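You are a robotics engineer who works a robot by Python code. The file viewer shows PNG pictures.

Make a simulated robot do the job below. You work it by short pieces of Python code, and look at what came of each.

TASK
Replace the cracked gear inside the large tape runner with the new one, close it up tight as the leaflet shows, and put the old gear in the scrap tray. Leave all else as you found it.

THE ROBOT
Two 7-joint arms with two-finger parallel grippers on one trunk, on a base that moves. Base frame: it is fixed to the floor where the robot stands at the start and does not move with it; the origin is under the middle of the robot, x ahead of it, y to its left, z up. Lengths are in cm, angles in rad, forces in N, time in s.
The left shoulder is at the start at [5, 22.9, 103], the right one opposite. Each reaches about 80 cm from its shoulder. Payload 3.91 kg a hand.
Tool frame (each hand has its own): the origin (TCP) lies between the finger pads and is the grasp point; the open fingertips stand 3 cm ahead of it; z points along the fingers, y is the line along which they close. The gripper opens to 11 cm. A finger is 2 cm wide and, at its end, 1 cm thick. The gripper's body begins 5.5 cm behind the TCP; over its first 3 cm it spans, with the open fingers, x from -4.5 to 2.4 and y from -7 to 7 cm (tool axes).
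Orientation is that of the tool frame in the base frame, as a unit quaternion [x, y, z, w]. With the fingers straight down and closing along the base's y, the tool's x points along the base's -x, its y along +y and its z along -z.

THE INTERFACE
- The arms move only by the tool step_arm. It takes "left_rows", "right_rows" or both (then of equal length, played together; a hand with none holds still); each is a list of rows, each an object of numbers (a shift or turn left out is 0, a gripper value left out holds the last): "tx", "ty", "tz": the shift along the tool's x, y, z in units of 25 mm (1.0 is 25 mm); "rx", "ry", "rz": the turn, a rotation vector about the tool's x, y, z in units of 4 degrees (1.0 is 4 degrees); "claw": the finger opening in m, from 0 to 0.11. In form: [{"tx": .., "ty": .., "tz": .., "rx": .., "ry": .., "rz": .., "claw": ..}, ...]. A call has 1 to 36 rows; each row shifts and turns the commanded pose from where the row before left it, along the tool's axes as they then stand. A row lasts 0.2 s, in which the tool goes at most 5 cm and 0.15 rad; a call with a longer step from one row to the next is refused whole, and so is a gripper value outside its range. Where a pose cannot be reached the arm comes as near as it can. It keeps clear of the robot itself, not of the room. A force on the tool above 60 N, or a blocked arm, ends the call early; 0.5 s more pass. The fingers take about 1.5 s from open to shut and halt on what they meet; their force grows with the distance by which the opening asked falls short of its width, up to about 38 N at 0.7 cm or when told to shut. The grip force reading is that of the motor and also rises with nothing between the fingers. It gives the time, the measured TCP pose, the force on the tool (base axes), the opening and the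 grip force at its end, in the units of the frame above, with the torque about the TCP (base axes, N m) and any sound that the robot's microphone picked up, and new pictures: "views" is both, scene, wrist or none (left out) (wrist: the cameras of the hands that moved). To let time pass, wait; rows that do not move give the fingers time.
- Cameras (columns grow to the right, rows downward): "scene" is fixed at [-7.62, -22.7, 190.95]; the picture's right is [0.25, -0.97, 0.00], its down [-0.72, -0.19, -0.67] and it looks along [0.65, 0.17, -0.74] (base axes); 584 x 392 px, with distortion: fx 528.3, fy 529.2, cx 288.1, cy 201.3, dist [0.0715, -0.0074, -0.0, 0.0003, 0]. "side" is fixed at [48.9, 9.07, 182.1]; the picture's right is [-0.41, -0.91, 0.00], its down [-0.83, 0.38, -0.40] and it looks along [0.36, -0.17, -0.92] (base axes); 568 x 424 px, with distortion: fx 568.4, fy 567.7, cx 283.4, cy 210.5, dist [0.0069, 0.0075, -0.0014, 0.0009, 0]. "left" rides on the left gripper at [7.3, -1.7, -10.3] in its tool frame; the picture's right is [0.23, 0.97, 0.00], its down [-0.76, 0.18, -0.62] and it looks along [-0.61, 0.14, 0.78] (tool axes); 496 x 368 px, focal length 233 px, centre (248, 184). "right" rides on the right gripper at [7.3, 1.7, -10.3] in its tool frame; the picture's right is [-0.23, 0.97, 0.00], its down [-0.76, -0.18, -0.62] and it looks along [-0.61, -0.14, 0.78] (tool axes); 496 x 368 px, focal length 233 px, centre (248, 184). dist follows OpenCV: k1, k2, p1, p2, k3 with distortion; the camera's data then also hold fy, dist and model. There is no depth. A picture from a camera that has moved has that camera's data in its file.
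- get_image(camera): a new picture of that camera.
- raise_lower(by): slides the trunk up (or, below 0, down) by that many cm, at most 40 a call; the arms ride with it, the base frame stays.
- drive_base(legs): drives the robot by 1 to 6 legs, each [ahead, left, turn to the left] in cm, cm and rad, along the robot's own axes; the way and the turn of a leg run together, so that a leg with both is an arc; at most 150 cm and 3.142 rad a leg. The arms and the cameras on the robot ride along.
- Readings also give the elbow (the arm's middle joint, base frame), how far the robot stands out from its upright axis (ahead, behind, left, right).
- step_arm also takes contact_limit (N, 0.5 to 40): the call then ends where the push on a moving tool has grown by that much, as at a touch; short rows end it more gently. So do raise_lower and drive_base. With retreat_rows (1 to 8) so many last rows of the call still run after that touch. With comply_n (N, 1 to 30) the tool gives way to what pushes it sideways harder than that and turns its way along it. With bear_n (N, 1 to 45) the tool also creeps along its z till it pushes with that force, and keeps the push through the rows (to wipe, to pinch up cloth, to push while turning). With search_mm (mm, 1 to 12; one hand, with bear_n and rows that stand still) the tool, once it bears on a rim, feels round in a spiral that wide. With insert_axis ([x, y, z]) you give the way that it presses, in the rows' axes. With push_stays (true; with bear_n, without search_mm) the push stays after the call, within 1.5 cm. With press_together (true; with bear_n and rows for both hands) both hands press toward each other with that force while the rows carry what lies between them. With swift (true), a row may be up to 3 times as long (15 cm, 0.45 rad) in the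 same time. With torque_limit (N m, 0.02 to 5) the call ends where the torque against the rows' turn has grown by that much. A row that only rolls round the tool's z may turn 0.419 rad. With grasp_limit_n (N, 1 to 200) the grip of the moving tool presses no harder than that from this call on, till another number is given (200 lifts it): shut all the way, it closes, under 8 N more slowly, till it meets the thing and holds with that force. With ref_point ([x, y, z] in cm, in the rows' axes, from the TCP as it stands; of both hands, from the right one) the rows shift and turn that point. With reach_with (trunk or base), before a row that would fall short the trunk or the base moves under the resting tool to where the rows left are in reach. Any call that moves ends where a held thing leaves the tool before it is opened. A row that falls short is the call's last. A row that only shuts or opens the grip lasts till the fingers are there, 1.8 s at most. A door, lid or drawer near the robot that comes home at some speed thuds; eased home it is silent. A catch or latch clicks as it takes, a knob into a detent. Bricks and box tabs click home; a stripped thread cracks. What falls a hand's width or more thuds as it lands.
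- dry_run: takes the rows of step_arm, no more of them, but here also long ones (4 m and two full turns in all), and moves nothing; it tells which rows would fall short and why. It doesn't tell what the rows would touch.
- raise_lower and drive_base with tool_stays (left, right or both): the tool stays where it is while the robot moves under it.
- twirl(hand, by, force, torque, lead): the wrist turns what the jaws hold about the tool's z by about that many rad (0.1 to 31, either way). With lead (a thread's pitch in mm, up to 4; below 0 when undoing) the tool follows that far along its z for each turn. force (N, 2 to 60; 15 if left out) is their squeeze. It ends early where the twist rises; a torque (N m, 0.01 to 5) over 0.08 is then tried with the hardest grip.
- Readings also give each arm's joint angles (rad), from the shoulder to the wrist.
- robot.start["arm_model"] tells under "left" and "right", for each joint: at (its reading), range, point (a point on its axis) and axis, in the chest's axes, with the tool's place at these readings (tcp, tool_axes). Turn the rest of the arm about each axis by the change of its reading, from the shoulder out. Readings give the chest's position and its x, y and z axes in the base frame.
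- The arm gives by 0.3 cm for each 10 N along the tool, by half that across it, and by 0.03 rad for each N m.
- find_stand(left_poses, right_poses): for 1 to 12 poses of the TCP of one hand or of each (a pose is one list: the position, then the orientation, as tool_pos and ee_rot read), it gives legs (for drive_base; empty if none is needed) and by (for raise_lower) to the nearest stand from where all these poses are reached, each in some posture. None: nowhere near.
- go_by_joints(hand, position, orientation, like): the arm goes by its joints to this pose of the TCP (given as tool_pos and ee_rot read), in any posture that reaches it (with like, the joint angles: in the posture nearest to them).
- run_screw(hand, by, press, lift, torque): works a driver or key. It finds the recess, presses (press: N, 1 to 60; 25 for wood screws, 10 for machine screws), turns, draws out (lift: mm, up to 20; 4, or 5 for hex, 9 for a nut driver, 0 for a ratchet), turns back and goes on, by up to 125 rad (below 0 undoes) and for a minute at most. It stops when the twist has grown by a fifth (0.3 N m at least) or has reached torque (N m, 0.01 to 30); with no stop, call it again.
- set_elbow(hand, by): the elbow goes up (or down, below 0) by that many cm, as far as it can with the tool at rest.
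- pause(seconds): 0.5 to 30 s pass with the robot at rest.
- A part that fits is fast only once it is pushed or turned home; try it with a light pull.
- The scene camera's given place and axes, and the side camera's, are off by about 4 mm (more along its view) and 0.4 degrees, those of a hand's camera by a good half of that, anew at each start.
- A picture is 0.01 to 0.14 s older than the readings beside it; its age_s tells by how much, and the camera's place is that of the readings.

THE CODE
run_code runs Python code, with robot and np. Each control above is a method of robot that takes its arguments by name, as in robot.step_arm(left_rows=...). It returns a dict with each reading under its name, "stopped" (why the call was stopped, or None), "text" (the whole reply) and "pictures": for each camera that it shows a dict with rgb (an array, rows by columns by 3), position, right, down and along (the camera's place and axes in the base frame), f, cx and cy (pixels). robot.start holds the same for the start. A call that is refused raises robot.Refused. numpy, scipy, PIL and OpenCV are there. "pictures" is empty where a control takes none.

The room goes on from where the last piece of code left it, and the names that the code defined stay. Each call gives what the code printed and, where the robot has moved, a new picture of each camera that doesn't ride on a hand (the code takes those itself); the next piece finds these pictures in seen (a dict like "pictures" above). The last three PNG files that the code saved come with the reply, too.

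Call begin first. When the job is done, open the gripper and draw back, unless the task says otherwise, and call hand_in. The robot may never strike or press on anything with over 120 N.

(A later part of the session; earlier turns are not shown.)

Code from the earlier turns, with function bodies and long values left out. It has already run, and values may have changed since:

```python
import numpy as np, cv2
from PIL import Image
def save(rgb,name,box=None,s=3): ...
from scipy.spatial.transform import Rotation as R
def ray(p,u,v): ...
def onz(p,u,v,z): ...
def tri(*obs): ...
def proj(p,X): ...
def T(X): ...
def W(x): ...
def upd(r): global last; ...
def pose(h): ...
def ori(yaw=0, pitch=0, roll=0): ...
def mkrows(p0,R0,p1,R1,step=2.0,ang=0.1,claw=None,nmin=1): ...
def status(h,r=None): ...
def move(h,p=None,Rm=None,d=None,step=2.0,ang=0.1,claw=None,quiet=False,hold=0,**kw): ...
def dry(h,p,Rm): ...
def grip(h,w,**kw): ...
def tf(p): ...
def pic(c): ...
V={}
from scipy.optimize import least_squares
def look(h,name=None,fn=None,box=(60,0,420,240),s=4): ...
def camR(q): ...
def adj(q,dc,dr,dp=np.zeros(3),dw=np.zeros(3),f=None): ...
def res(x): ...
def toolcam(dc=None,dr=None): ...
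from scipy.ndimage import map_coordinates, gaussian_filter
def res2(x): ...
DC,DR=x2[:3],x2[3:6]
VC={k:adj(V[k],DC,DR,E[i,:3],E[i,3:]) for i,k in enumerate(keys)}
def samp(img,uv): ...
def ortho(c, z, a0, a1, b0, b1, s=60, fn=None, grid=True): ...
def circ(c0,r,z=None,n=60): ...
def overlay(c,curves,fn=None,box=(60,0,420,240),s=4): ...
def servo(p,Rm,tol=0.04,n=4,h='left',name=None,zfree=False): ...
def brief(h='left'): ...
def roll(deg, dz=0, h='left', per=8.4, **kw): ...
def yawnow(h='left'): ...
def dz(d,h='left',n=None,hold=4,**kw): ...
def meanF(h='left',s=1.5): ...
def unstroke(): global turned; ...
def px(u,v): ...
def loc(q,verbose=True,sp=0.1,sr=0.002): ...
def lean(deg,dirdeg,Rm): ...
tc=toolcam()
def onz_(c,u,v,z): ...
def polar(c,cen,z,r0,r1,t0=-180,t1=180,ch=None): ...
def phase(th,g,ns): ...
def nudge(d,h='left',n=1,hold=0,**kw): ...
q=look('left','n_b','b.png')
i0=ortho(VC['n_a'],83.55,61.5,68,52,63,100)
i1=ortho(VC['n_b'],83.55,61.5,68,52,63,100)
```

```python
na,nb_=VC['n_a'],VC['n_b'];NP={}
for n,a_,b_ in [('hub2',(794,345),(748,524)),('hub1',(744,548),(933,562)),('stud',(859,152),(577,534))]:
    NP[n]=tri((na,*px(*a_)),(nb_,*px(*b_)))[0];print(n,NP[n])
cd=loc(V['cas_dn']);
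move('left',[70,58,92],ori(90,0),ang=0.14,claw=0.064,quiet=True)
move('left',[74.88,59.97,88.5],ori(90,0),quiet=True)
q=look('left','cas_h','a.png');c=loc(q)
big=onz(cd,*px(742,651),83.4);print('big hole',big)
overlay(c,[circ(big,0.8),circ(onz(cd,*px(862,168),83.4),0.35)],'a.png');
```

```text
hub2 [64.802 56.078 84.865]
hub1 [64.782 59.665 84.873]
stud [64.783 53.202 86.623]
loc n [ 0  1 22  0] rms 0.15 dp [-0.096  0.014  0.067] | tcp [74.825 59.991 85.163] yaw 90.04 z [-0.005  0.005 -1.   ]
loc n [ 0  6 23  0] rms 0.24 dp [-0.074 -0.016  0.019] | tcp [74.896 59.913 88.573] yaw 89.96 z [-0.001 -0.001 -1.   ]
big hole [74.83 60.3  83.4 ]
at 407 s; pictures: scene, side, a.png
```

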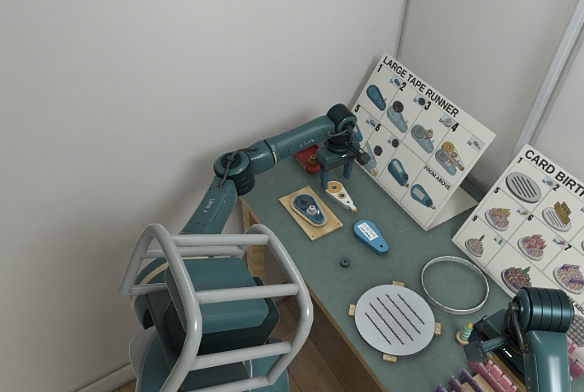

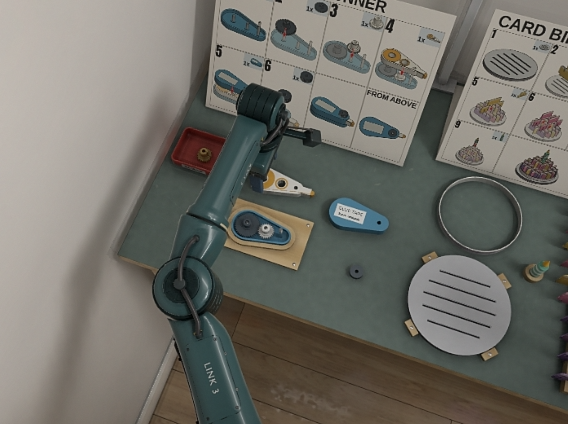

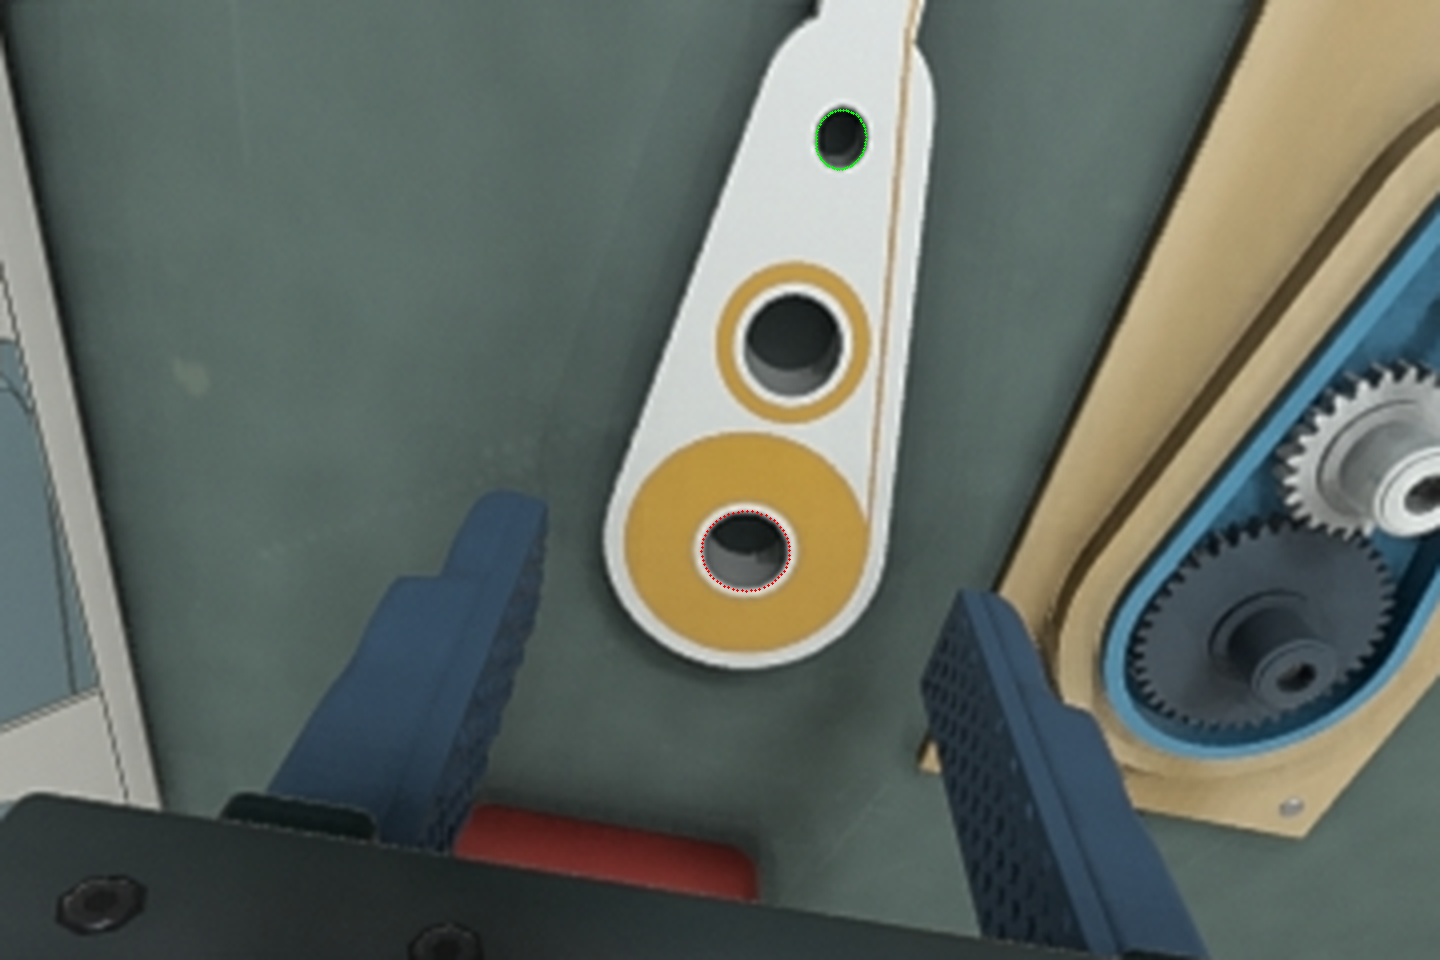

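```python
nudge([-0.04,0.07,-3.3],n=11,contact_limit=3);status('left')
grip('left',0.0,grasp_limit_n=20)
q=look('left','cas_g2');print(loc(q)['tp'])
nudge([0,0,6.5],n=7)
move('left',[64.75,59.3,91.5],ori(90,0),step=1.5)
q=look('left','cas_up2','a.png');c=loc(q)
def fitcirc(q,cam,cen,r,z,sign,ch=2,rad=4,excl=None):
    # fit a circle on plane z; sign=+1: channel ch rises outward
    img=gaussian_filter(q['rgb'][...,ch].astype(float),0.5);cen=np.array(cen[:2],float)
    for it in range(3):
        pts=[]
        for t in np.linspace(0,2*np.pi,72,endpoint=False):
            e=np.array([np.cos(t),np.sin(t),0]);X=np.r_[cen,z]+r*e;uv=proj(cam,X)[0];n=proj(cam,X+0.05*e)[0]-uv;n/=np.linalg.norm(n)
            ss=np.arange(-rad,rad+.01,0.25);g=sign*np.gradient(samp(img,uv+ss[:,None]*n),0.25);j=int(np.argmax(g))
            if j<2 or j>len(ss)-3 or g[j]<8: continue
            w=np.clip(g[j-2:j+3]-g[j]*.5,0,None);s0=(w*ss[j-2:j+3]).sum()/w.sum()
            pts.append(onz(cam,*(uv+s0*n),z)[:2])
        pts=np.array(pts)
        so=least_squares(lambda y:np.linalg.norm(pts-y[:2],axis=1)-y[2],np.r_[cen,r],loss='cauchy',f_scale=0.02)
        cen,r=so.x[:2],so.x[2];rad=max(2,rad-1)
    return np.r_[cen,r],len(pts)
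def casfit(q,z=1.88):
    out=[]
    for uv,r,sg in(((742,651),2.13,1),((800,417),1.2,1),((862,168),0.37,1)):
        c0=onz(tc,*px(*uv),z);f,n=fitcirc(q,tc,c0,r,z,sg);out.append(f)
    return np.array(out)
for k in('cas_grip','cas_l5','cas_g2','cas_up2'): print(k,casfit(V[k]).ravel())
```

```text
left t 409.2 p [74.85 60.13 85.31] yaw 90.1 zax [ 0.  0. -1.] F [-0.5 -0.3  0.5] Tq [-0.01  0.01  0.02] w 6.43 g 0.0 elb [ 45.  60. 103.] stop: None
   >> left joints allow a turn about the tool's z of: [1.396, -4.538]
left t 410.3 p [74.84 60.14 85.3 ] yaw 90.1 zax [ 0.  0. -1.] F [-0.1 -0.1  0.3] Tq [-0.01 -0.03  0.01] w 5.05 g 18.7 elb [ 45.  60. 103.] stop: None
   >> left joints allow a turn about the tool's z of: [1.396, -4.538]
loc n [ 0  6 23  0] rms 0.17 dp [-0.23  -0.054  0.072] | tcp [74.853 60.098 85.223] yaw 89.96 z [-0.  0. -1.]
[74.853 60.098 85.223]
left t 414.5 p [64.71 59.36 91.56] yaw 90.1 zax [ 0.  0. -1.] F [-0.1  0.7 -1.6] Tq [0.01 0.01 0.01] w 5.05 g 18.0 elb [ 36.  67. 105.] stop: None
   >> left joints allow a turn about the tool's z of: [1.745, -4.189]
loc n [25  0 23  0] rms 0.14 dp [ 0.015  0.    -0.127] | tcp [64.744 59.443 91.447] yaw 90.00 z [ 0.001 -0.001 -1.   ]
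cas_grip [-0.41   0.014  2.238  3.288 -0.054  1.236  6.16  -0.106  0.384]
cas_l5 [-0.41   0.013  2.238  3.288 -0.055  1.236  6.173 -0.115  0.378]
cas_g2 [-0.242  0.006  2.224  3.429 -0.052  1.23   6.298 -0.099  0.372]
cas_up2 [-0.242  0.006  2.224  3.429 -0.053  1.23   6.302 -0.104  0.377]
at 415 s; pictures: scene, side, a.png
```

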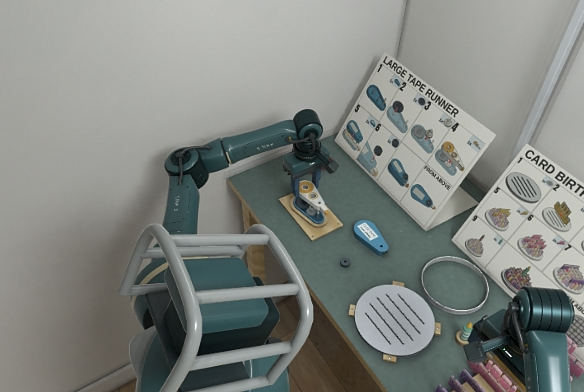

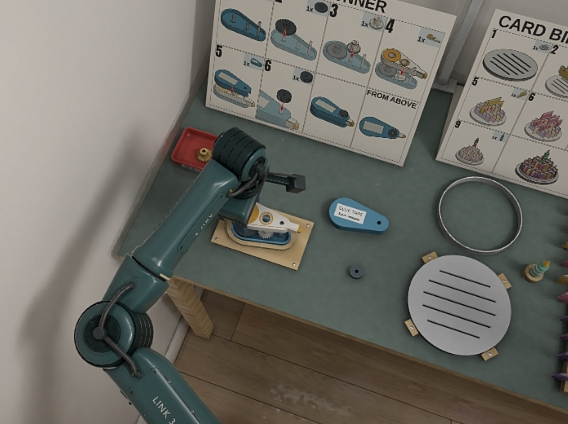

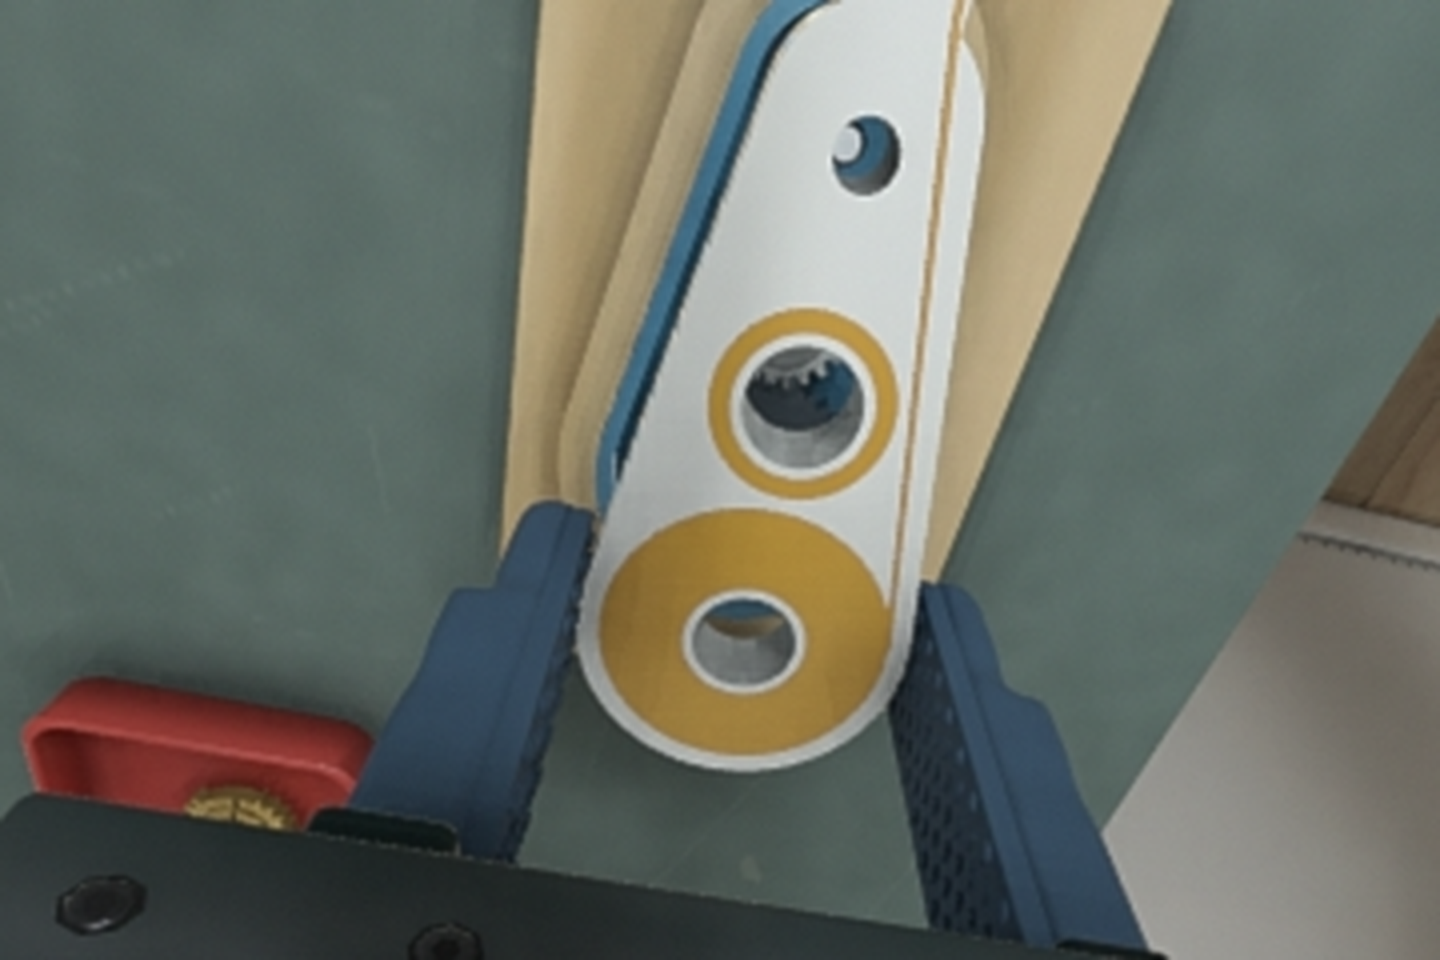

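```python
def servo2(pts_tool,pts_world,z,tol=0.045,n=7,gain=0.7,name=None):
    # planar fit of points riding with the tool onto world points (a,b), tool upright, TCP height z
    pt=np.array(pts_tool,float);pw=np.array(pts_world,float)[:,:2]
    def f(y): return ((pt@ori(y[2],0).T)[:,:2]+y[:2]-pw).ravel()
    y=least_squares(f,[pw[0,0],pw[0,1],yawnow()]).x if len(pt)>1 else None
    Rm=ori(y[2],0) if y is not None else ori(90,0)
    for i in range(n+1):
        q=look('left');c=loc(q,False)
        cur=(pt@c['tR'].T+c['tp'])[:,:2];err=pw-cur;e=err.mean(0)
        w=R.from_matrix(Rm@c['tR'].T).as_rotvec()
        lat=np.abs(err[:,0]).max()
        print('tcp',c['tp'],'err',err.ravel(),'w',w)
        if (lat<tol and abs(e[1])<tol and np.abs(w[:2]).max()<0.008 and abs(z-c['tp'][2])<0.15) or i==n: break
        w=w*np.where(np.abs(w)<0.004,0.0,np.where(np.abs(w)<0.012,0.5,1.0))
        Rn=R.from_rotvec(w).as_matrix()@c['tR']
        e=(pw-(pt@Rn.T+c['tp'])[:,:2]).mean(0);e=e*np.where(np.abs(e)<0.15,gain,1.0)
        ez=z-c['tp'][2];ez=ez if abs(ez)>0.1 else 0
        upd(robot.step_arm(left_rows=mkrows(c['tp'],c['tR'],c['tp']+np.r_[e,ez],Rn,0.5,0.05)))
    if name: V[name]=q;VC[name]=c
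    return c
CT=[[-0.276,0.012,3.0],[3.411,-0.046,3.0],[6.297,-0.097,3.0]]
CW=[[64.785,59.72],[64.795,56.05],[64.783,53.18]]
c=servo2(CT,CW,90.0,name='cas_al')
save(c['rgb'],'a.png',(160,0,340,210),5)
nudge([0,0,-1.3],n=22,contact_limit=1.5);status('left')
q=look('left','cas_in1');c=loc(q);print(meanF(s=0.8),casfit(q).ravel())
save(q['rgb'],'b.png',(160,0,340,210),5)
```

```text
tcp [64.749 59.443 91.448] err [ 0.045  0.003 -0.002  0.02  -0.065  0.036] w [ 0.001  0.001 -0.017]
tcp [64.848 59.364 89.947] err [-0.053  0.078 -0.035  0.095 -0.047  0.112] w [-0.001 -0.001  0.001]
tcp [64.737 59.459 89.941] err [ 0.051 -0.016  0.066  0.001  0.051  0.018] w [-0.     0.001  0.   ]
tcp [64.745 59.442 89.944] err [0.044 0.    0.059 0.018 0.046 0.034] w [-0.     0.001  0.001]
tcp [64.744 59.448 89.945] err [ 0.044 -0.006  0.06   0.012  0.046  0.028] w [-0.     0.001  0.001]
tcp [64.799 59.515 89.918] err [-0.01  -0.068  0.007 -0.05  -0.005 -0.034] w [0.001 0.001 0.001]
tcp [64.8   59.508 89.916] err [-0.011 -0.06   0.007 -0.043 -0.005 -0.027] w [0.001 0.001 0.001]
left t 426.2 p [64.73 59.52 88.91] yaw 89.0 zax [ 0.003  0.001 -1.   ] F [ 0.6 -0.4 -0.3] Tq [0.04 0.01 0.  ] w 5.05 g 18.5 elb [ 36.  67. 103.] stop: stopped in row 22 (left hand): the force on the tool changed by as much as was asked; the commanded pose now lies on the row's line, as far along as the tool got
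   >> left joints allow a turn about the tool's z of: [1.745, -4.189]
   >> stopped in row 22 (left hand): the force on the tool changed by as much as was asked; the commanded pose now lies on the row's line, as far along as the tool got
loc n [23 12 22  0] rms 0.16 dp [-0.022 -0.157 -0.087] | tcp [64.903 59.457 88.802] yaw 89.03 z [-0.001 -0.    -1.   ]
[-0.351  0.481 -0.31 ] [-0.241  0.005  2.224  3.429 -0.053  1.23   6.299 -0.097  0.371]
at 427 s; pictures: scene, side, a.png, b.png
```

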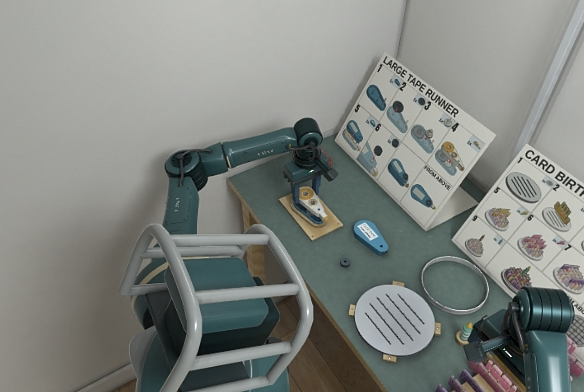

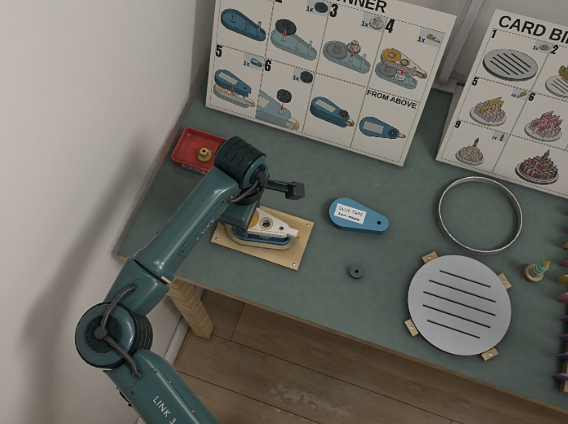

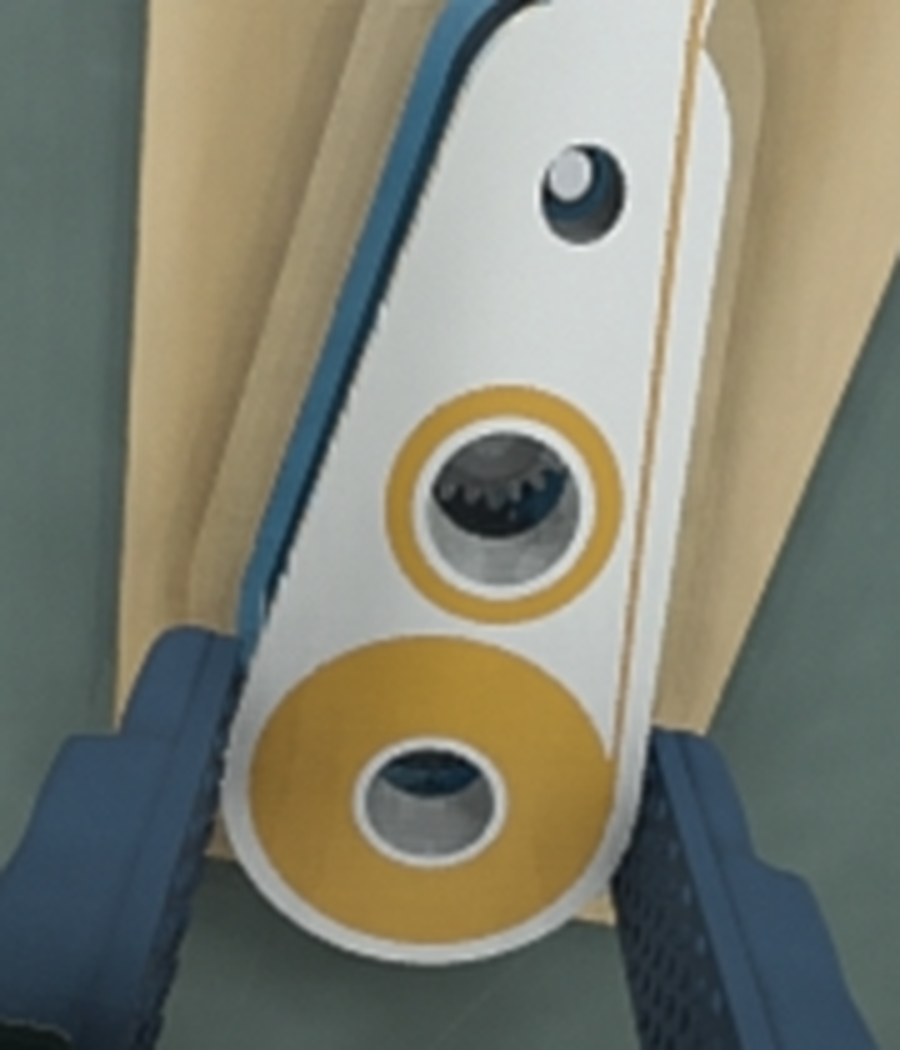

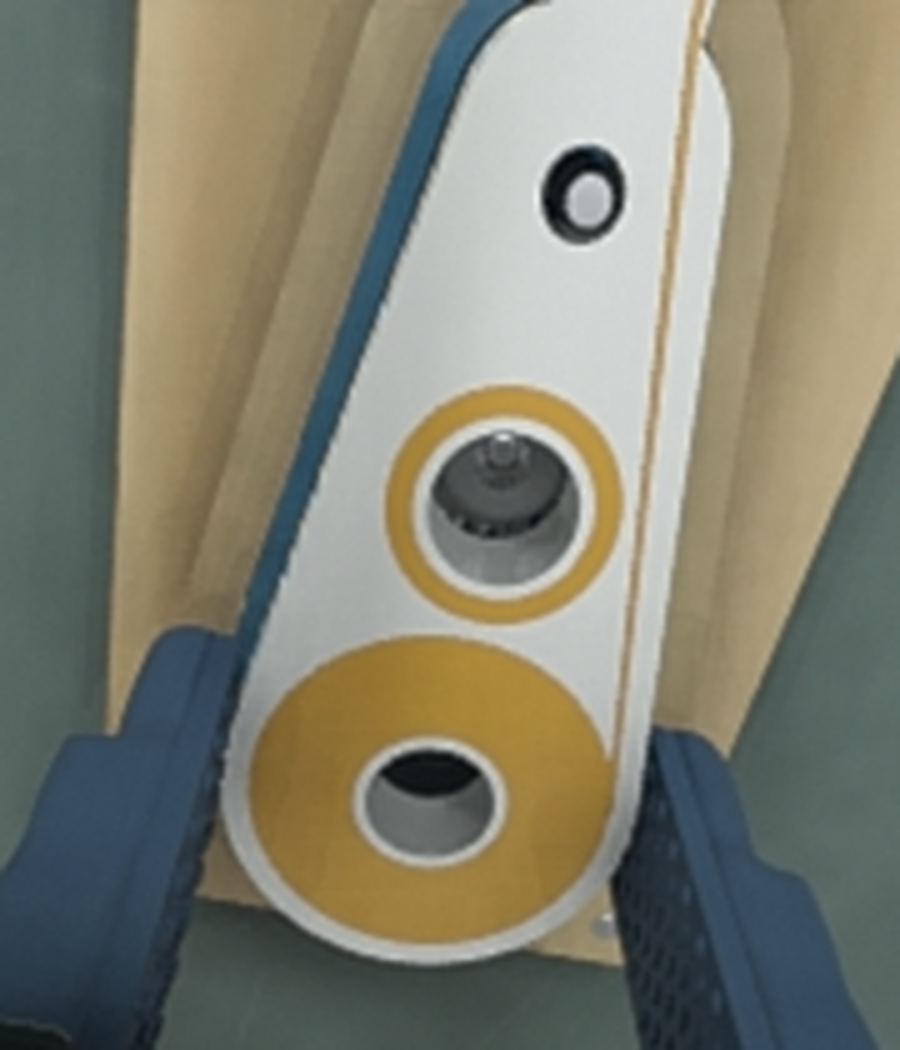

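```python
nudge([-0.07,0,-0.7],n=10,contact_limit=2.2);status('left')
q=look('left');c=loc(q)
e=np.array([64.80,59.46])-c['tp'][:2];print(e)
nudge([e[0]*0.7,e[1]*0.7,-0.1],n=2,contact_limit=2.2)
nudge([0,0,-1.4],n=26,contact_limit=2.2);status('left')
q=look('left','cas_in2');c=loc(q);print(meanF(s=0.8),casfit(q).ravel())
Image.fromarray(np.hstack([overlay(c,[],None,(160,0,340,210),4),overlay(VC['cas_grip'],[],None,(160,0,340,210),4)])).save('a.png')
```

```text
left t 429.9 p [64.8  59.56 88.1 ] yaw 89.0 zax [ 0.003  0.001 -1.   ] F [ 0.1  0.5 -1.2] Tq [ 0.02  0.02 -0.03] w 5.05 g 18.9 elb [ 36.  67. 104.] stop: None
   >> left joints allow a turn about the tool's z of: [1.745, -4.189]
loc n [23 17 22  0] rms 0.18 dp [-0.066 -0.053  0.029] | tcp [64.871 59.502 88.105] yaw 88.97 z [-0.    -0.001 -1.   ]
[-0.071 -0.042]
left t 436.7 p [64.5  59.39 87.01] yaw 89.0 zax [ 0.  0. -1.] F [0.4 0.3 0.5] Tq [-0.04 -0.03 -0.03] w 5.05 g 18.4 elb [ 36.  67. 103.] stop: stopped in row 26 (left hand): the force on the tool changed by as much as was asked; the commanded pose now lies on the row's line, as far along as the tool got
   >> left joints allow a turn about the tool's z of: [1.745, -4.189]
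   >> stopped in row 26 (left hand): the force on the tool changed by as much as was asked; the commanded pose now lies on the row's line, as far along as the tool got
loc n [22 14 20  0] rms 0.17 dp [-0.094 -0.029  0.009] | tcp [64.7   59.44  86.911] yaw 89.01 z [ 0.    -0.001 -1.   ]
[-0.063  0.008 -0.26 ] [-0.243  0.006  2.223  3.427 -0.052  1.231  6.289 -0.094  0.384]
at 438 s; pictures: scene, side, a.png
```

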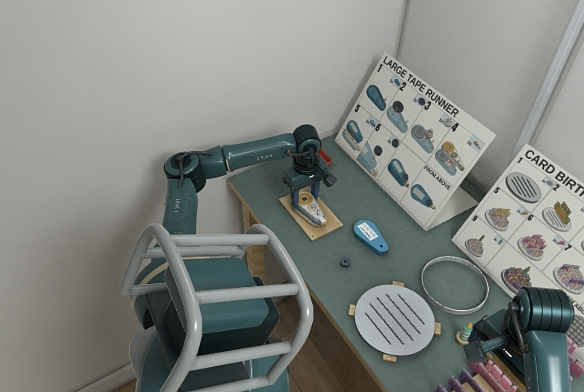

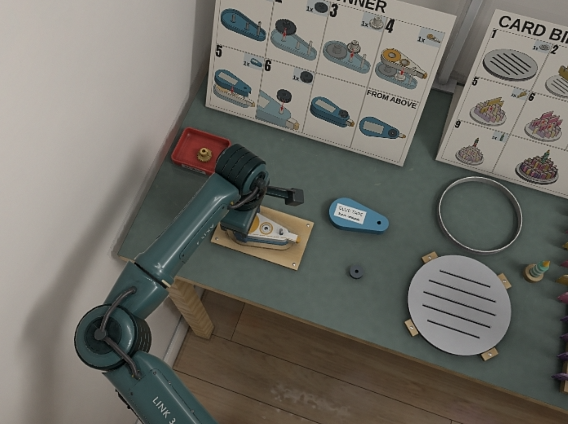

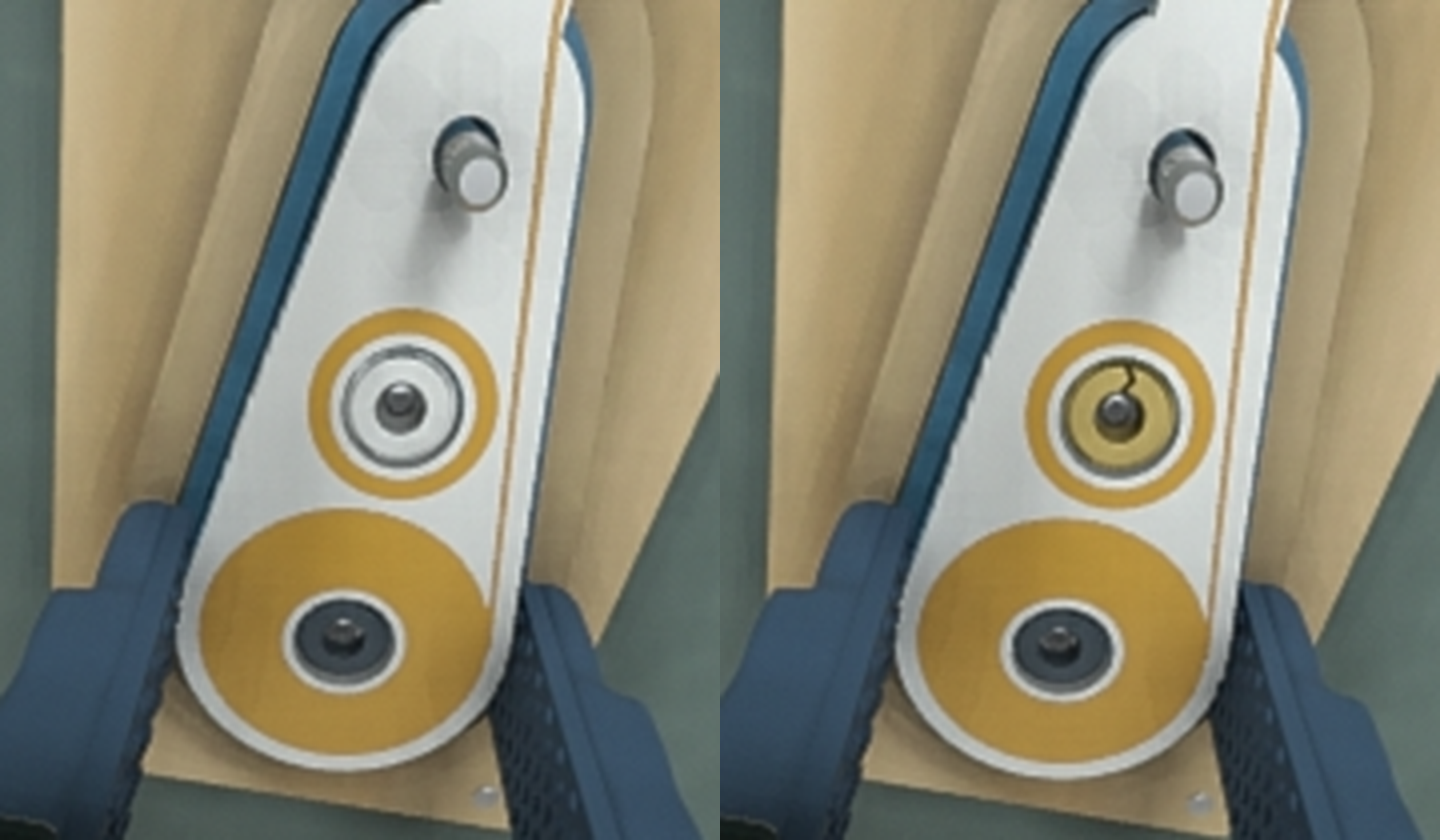

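```python
grip('left',0.066)
nudge([0,0,4],n=6)
q=look('left','cas_done','a.png');c=loc(q);VC['cas_done']=c
B1,_=fitcirc(q,c,[64.72,59.7],2.22,85.0,1);B2,_=fitcirc(q,c,[64.72,56.0],1.23,85.0,1);print(B1,B2)
c0=loc(V['cas_a'],False);print('ref',fitcirc(V['cas_a'],c0,[64.72,59.7],2.22,85.0,1)[0],fitcirc(V['cas_a'],c0,[64.72,56.0],1.23,85.0,1)[0])
move('left',[73.1,43.02,91],ori(89.7,0),claw=0.072,quiet=True)
move('left',[73.1,43.02,88.5],ori(89.7,0))
q=look('left','cov_h');c=adj(q,DC,DR);cd=adj(V['cov_dn'],DC,DR)
hole=onz(cd,*px(874,173),83.9);labp=np.array([onz(cd,*px(*p_),83.9) for p_ in((707,402),(906,445),(640,742),(798,768))])
overlay(c,[circ(hole,0.35),labp],'b.png');
```

```text
left t 438.8 p [64.47 59.35 87.01] yaw 89.0 zax [ 0.003  0.001 -1.   ] F [-0.  -0.4 -0.2] Tq [0.01 0.02 0.01] w 6.66 g 0.0 elb [ 36.  67. 103.] stop: None
   >> left joints allow a turn about the tool's z of: [1.745, -4.189]
loc n [26 39 20  0] rms 0.17 dp [-0.074 -0.05  -0.072] | tcp [64.726 59.394 90.793] yaw 88.92 z [ 0.002 -0.002 -1.   ]
[64.685 59.661  2.224] [64.669 55.981  1.231]
ref [64.659 59.728  2.222] [64.686 56.047  1.23 ]
left t 444.2 p [73.29 43.05 88.58] yaw 90.0 zax [ 0.009  0.005 -1.   ] F [ 0.5 -0.5  0.4] Tq [-0.01 -0.01  0.02] w 7.25 g 0.0 elb [ 47.  57. 103.] stop: None
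   >> left joints allow a turn about the tool's z of: [1.92, -4.014]
at 445 s; pictures: scene, side, a.png, b.png
```

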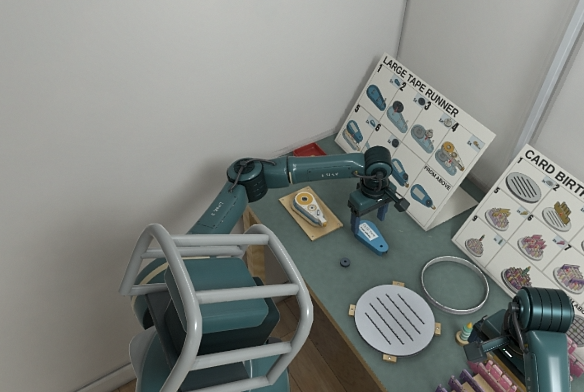

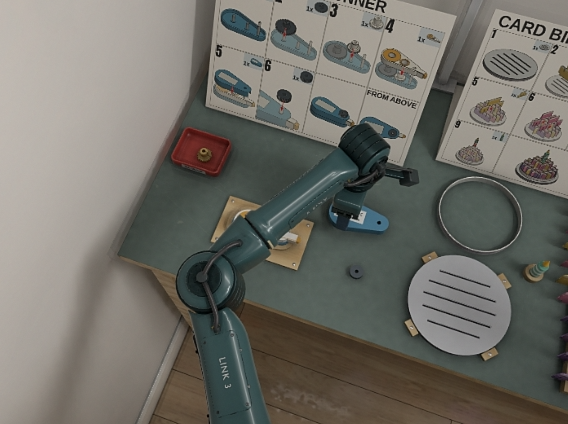

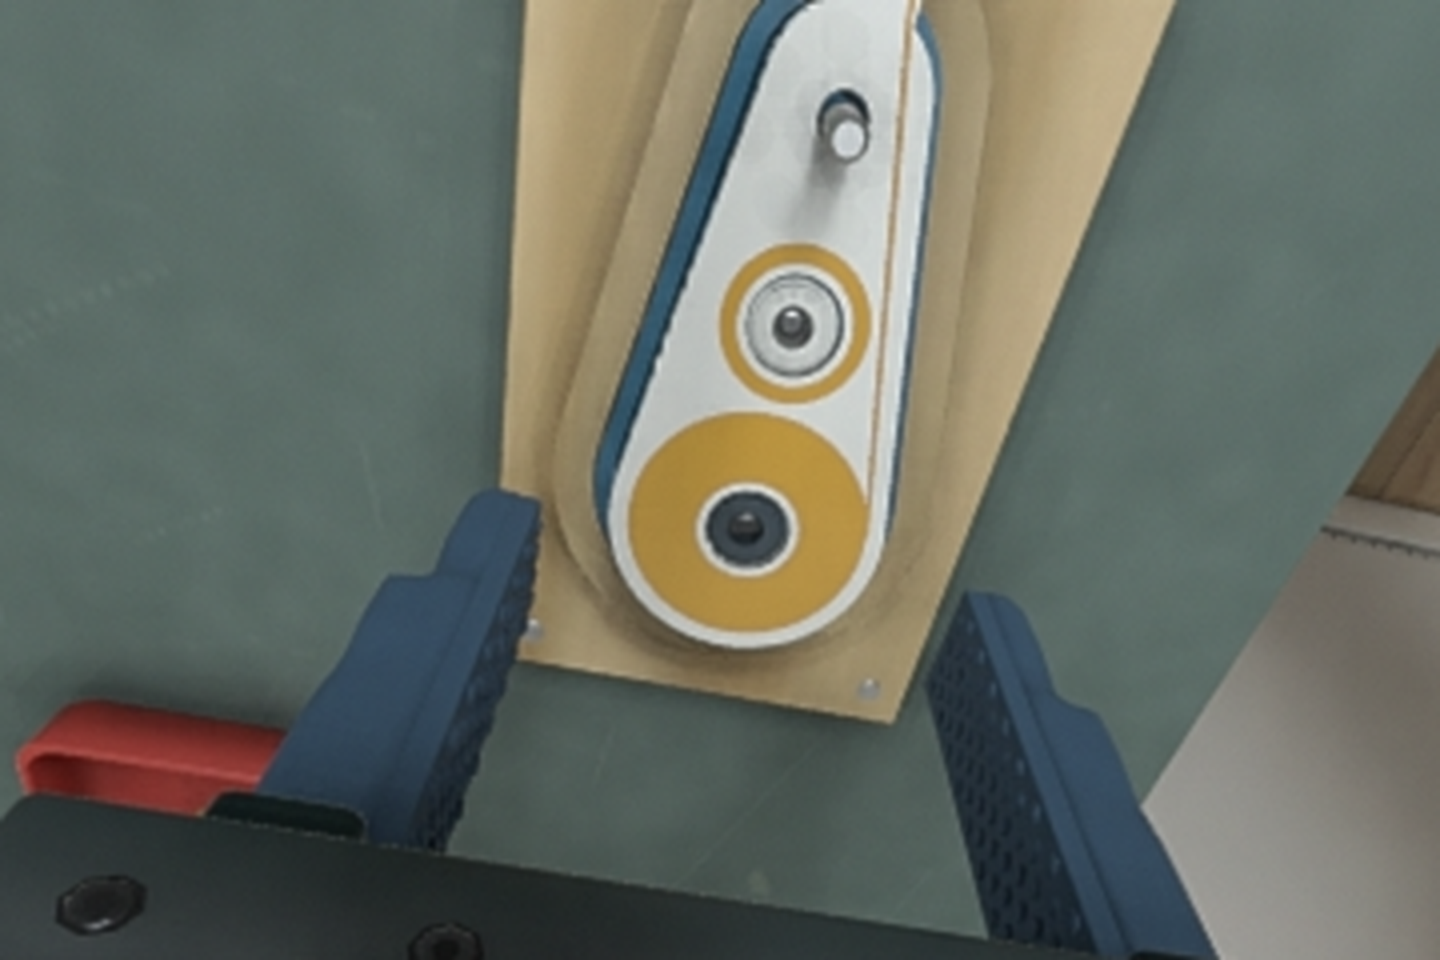

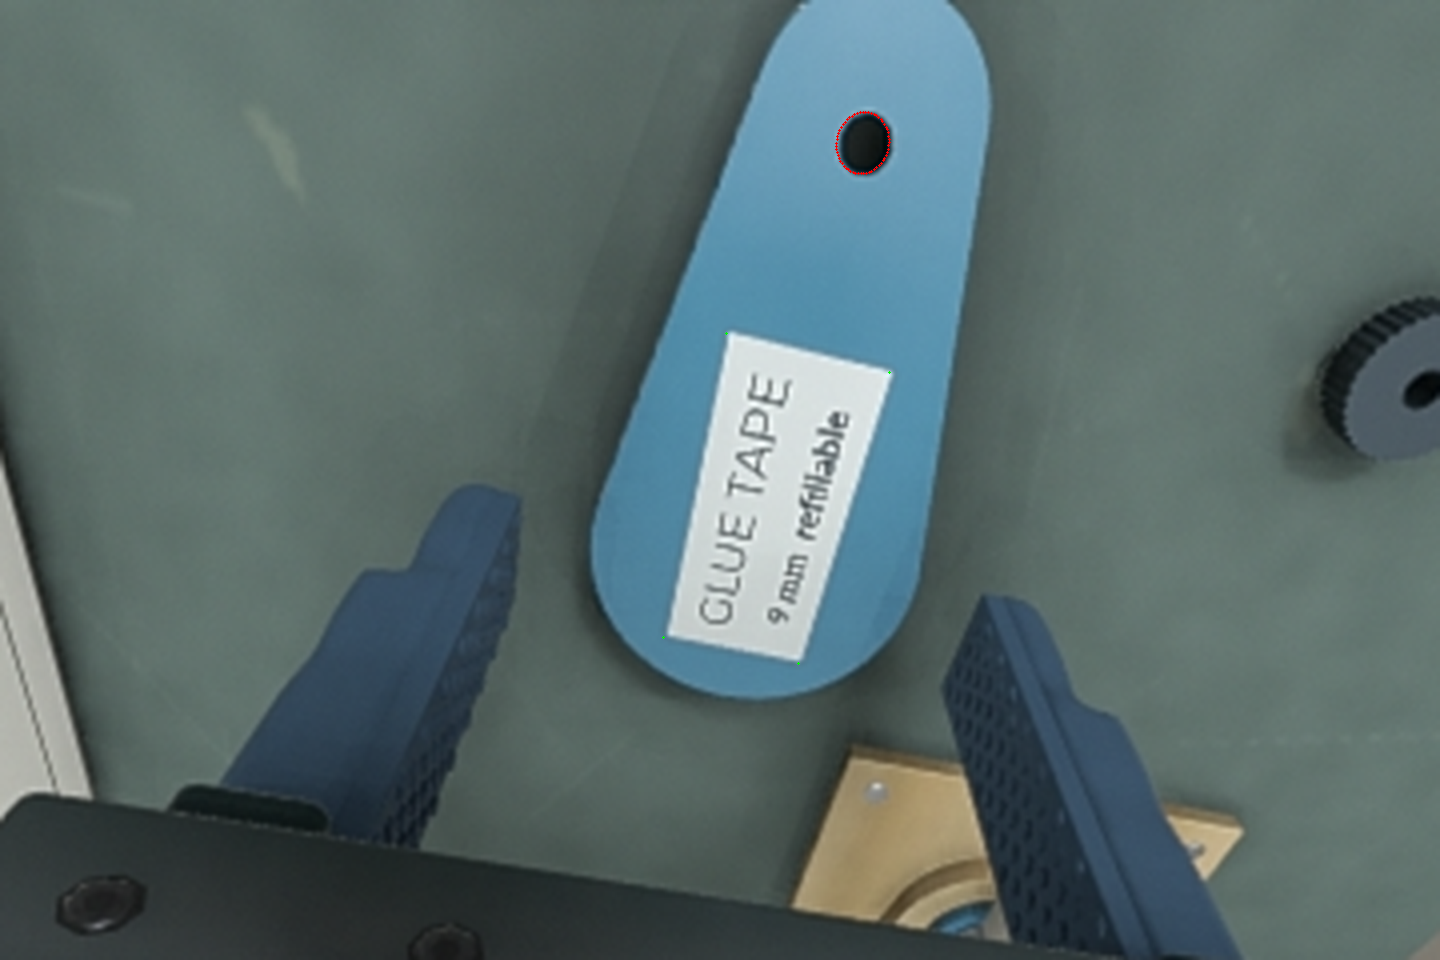

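```python
move('left',[73.1,43.02,85.3],ori(89.7,0),step=0.35,contact_limit=3)
grip('left',0.0,grasp_limit_n=15)
q=look('left','cov_g2')
nudge([0,0,6.7],n=7)
move('left',[64.72,59.35,91.8],ori(90,0),step=1.5)
q=look('left','cov_up2','a.png');c=loc(q)
def labfit(q,cam,x0):
    # label rectangle 5.57 x 2.59, pose x0=(x,y,z,rx,ry,rz) in the camera's parent frame
    img=gaussian_filter(q['rgb'][...,0].astype(float),0.5);hl,hw=2.785,1.295
    cs=np.array([[hl,hw,0],[hl,-hw,0],[-hl,-hw,0],[-hl,hw,0]]);x=np.array(x0,float)
    def Xw(y,P_): return R.from_rotvec(y[3:]).apply(P_)+y[:3]
    for rad in(7,3,2):
        D=[]
        for i in range(4):
            for t in np.linspace(0.08,0.92,25):
                P_=cs[i]+(cs[(i+1)%4]-cs[i])*t;uv=proj(cam,Xw(x,P_))[0];tg=proj(cam,Xw(x,P_+(cs[(i+1)%4]-cs[i])*.01))[0]-uv;tg/=np.linalg.norm(tg);n=np.array([tg[1],-tg[0]])
                if n@(proj(cam,Xw(x,P_*1.05))[0]-uv)<0:n=-n
                ss=np.arange(-rad,rad+.01,0.25);g=-np.gradient(samp(img,uv+ss[:,None]*n),0.25);j=int(np.argmax(g))
                if j<2 or j>len(ss)-3 or g[j]<10: continue
                w=np.clip(g[j-2:j+3]-g[j]*.5,0,None);D.append((P_,n,uv+n*(w*ss[j-2:j+3]).sum()/w.sum()))
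        Ps,Ns,Us=[np.array([d[k] for d in D]) for k in range(3)]
        x=least_squares(lambda y:((proj(cam,Xw(y,Ps))-Us)*Ns).sum(1),x,loss='cauchy',f_scale=0.3).x
    return x
for k in('cov_grip','cov_l4','cov_g2','cov_up2'):
    xl=labfit(V[k],tc,[0.65,0,1.32,0,0,0]);print(k,xl[:3],np.degrees(xl[3:]),fitcirc(V[k],tc,onz(tc,*px(874,171),xl[2]),0.35,xl[2],1)[0])
cc=VC['cas_done'];print('stud now',onz(cc,*px(847,139),86.62))
```

```text
left t 447.2 p [73.09 42.89 85.32] yaw 89.6 zax [-0.004  0.002 -1.   ] F [ 0.3  0.4 -0.6] Tq [-0.02  0.02  0.  ] w 7.25 g 0.0 elb [ 47.  57. 103.] stop: None
   >> left joints allow a turn about the tool's z of: [1.92, -4.014]
left t 448.4 p [73.14 42.81 85.38] yaw 89.6 zax [-0.004  0.002 -1.   ] F [-0.7  0.9  0.5] Tq [ 0.01 -0.05  0.  ] w 5.87 g 12.8 elb [ 47.  57. 103.] stop: None
   >> left joints allow a turn about the tool's z of: [1.92, -4.014]
left t 453.7 p [64.62 59.36 91.76] yaw 90.0 zax [ 0.  0. -1.] F [-0.6  0.6 -0.4] Tq [-0.02  0.01  0.03] w 5.87 g 13.7 elb [ 36.  67. 104.] stop: None
   >> left joints allow a turn about the tool's z of: [1.745, -4.189]
loc n [19  0 21  0] rms 0.15 dp [ 0.015 -0.     0.034] | tcp [64.774 59.357 91.616] yaw 90.05 z [-0.  0. -1.]
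cov_grip [ 0.679 -0.003  1.377] [ 0.125  0.016 -0.408] [ 6.21  -0.029  0.381]
cov_l4 [ 0.679 -0.003  1.379] [ 0.109  0.032 -0.405] [ 6.23  -0.021  0.376]
cov_g2 [ 0.49  -0.007  1.424] [ 0.077  0.057 -0.603] [ 6.046 -0.068  0.357]
cov_up2 [ 0.492 -0.007  1.422] [ 0.221  0.117 -0.598] [ 6.029 -0.061  0.376]
stud now [64.723 53.166 86.62 ]
at 454 s; pictures: scene, side, a.png
```

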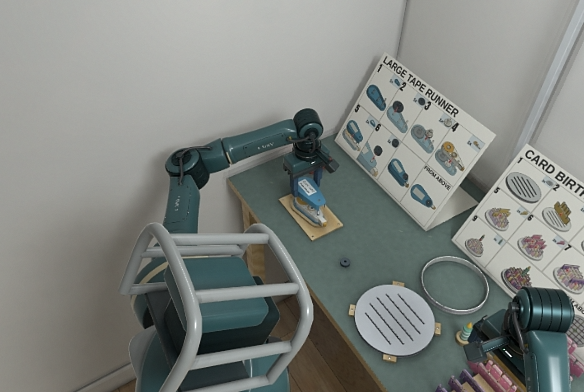

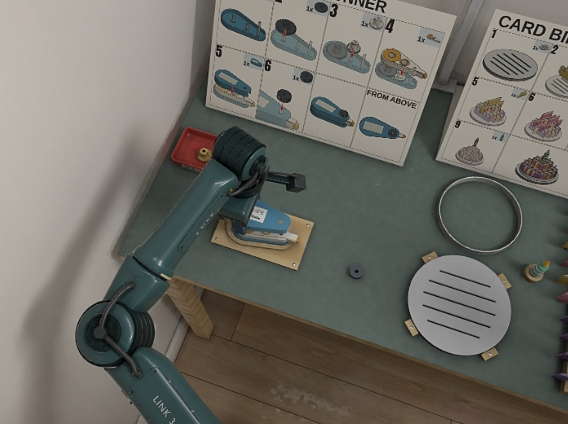

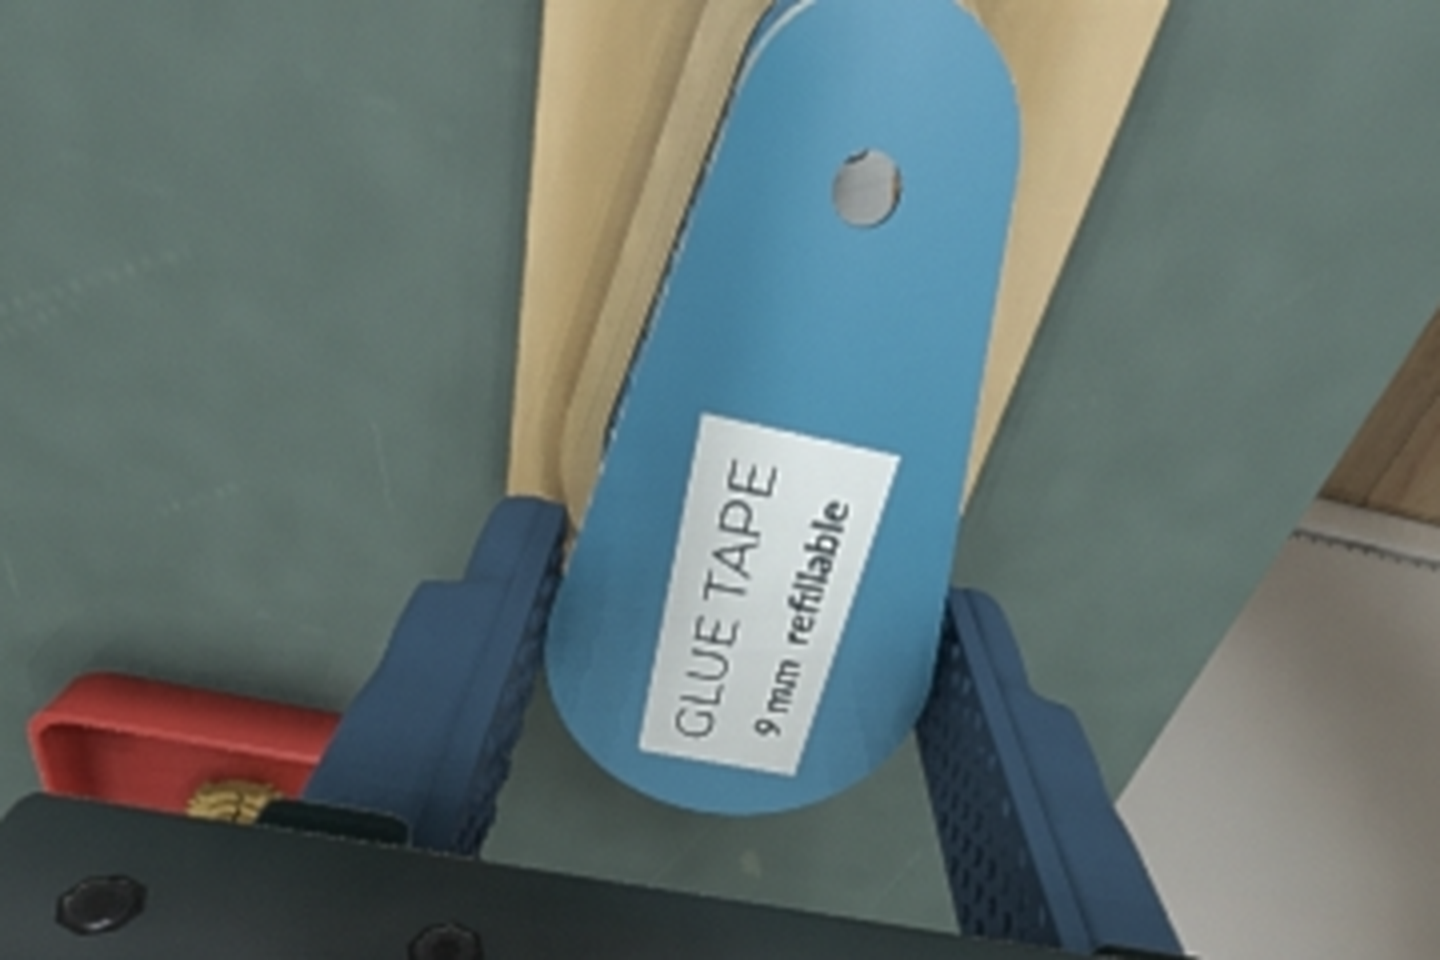

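```python
CT=[[-0.49,0.003,2.5],[6.04,-0.064,2.0]];CW=[[64.695,59.68],[64.71,53.15]]
move('left',[64.71,59.2,89.3],ori(89.55,0),step=0.6,contact_limit=3,quiet=True)
c=servo2(CT,CW,88.7,name='cov_al',n=6)
save(c['rgb'],'a.png',(160,0,340,210),5)
nudge([0,0,-0.9],n=15,contact_limit=2.2);status('left')
q=look('left','cov_in1');c=loc(q);print(meanF(s=0.8));xl=labfit(q,tc,[0.5,0,1.42,0,0,0]);print(xl[:3],np.degrees(xl[3:]))
save(q['rgb'],'b.png',(160,0,340,210),5)
```

```text
tcp [64.821 59.331 89.322] err [-0.145 -0.135 -0.135 -0.136] w [0.002 0.007 0.001]
tcp [64.726 59.1   88.635] err [-0.05   0.1   -0.041  0.098] w [0.004 0.007 0.001]
tcp [64.739 59.223 88.625] err [-0.037 -0.037 -0.032 -0.036] w [-0.002 -0.003  0.001]
left t 461.7 p [64.64 59.24 87.91] yaw 89.5 zax [-0.001  0.003 -1.   ] F [-0.6 -0.1 -0.7] Tq [-0.02  0.06 -0.03] w 5.87 g 13.4 elb [ 36.  67. 103.] stop: None
   >> left joints allow a turn about the tool's z of: [1.745, -4.189]
loc n [22  8 20  0] rms 0.16 dp [ 0.075  0.03  -0.105] | tcp [64.701 59.2   87.88 ] yaw 89.61 z [-0.001  0.    -1.   ]
[ 0.018 -0.149 -0.37 ]
[ 0.49  -0.007  1.426] [ 0.135  0.049 -0.582]
at 463 s; pictures: scene, side, a.png, b.png
```

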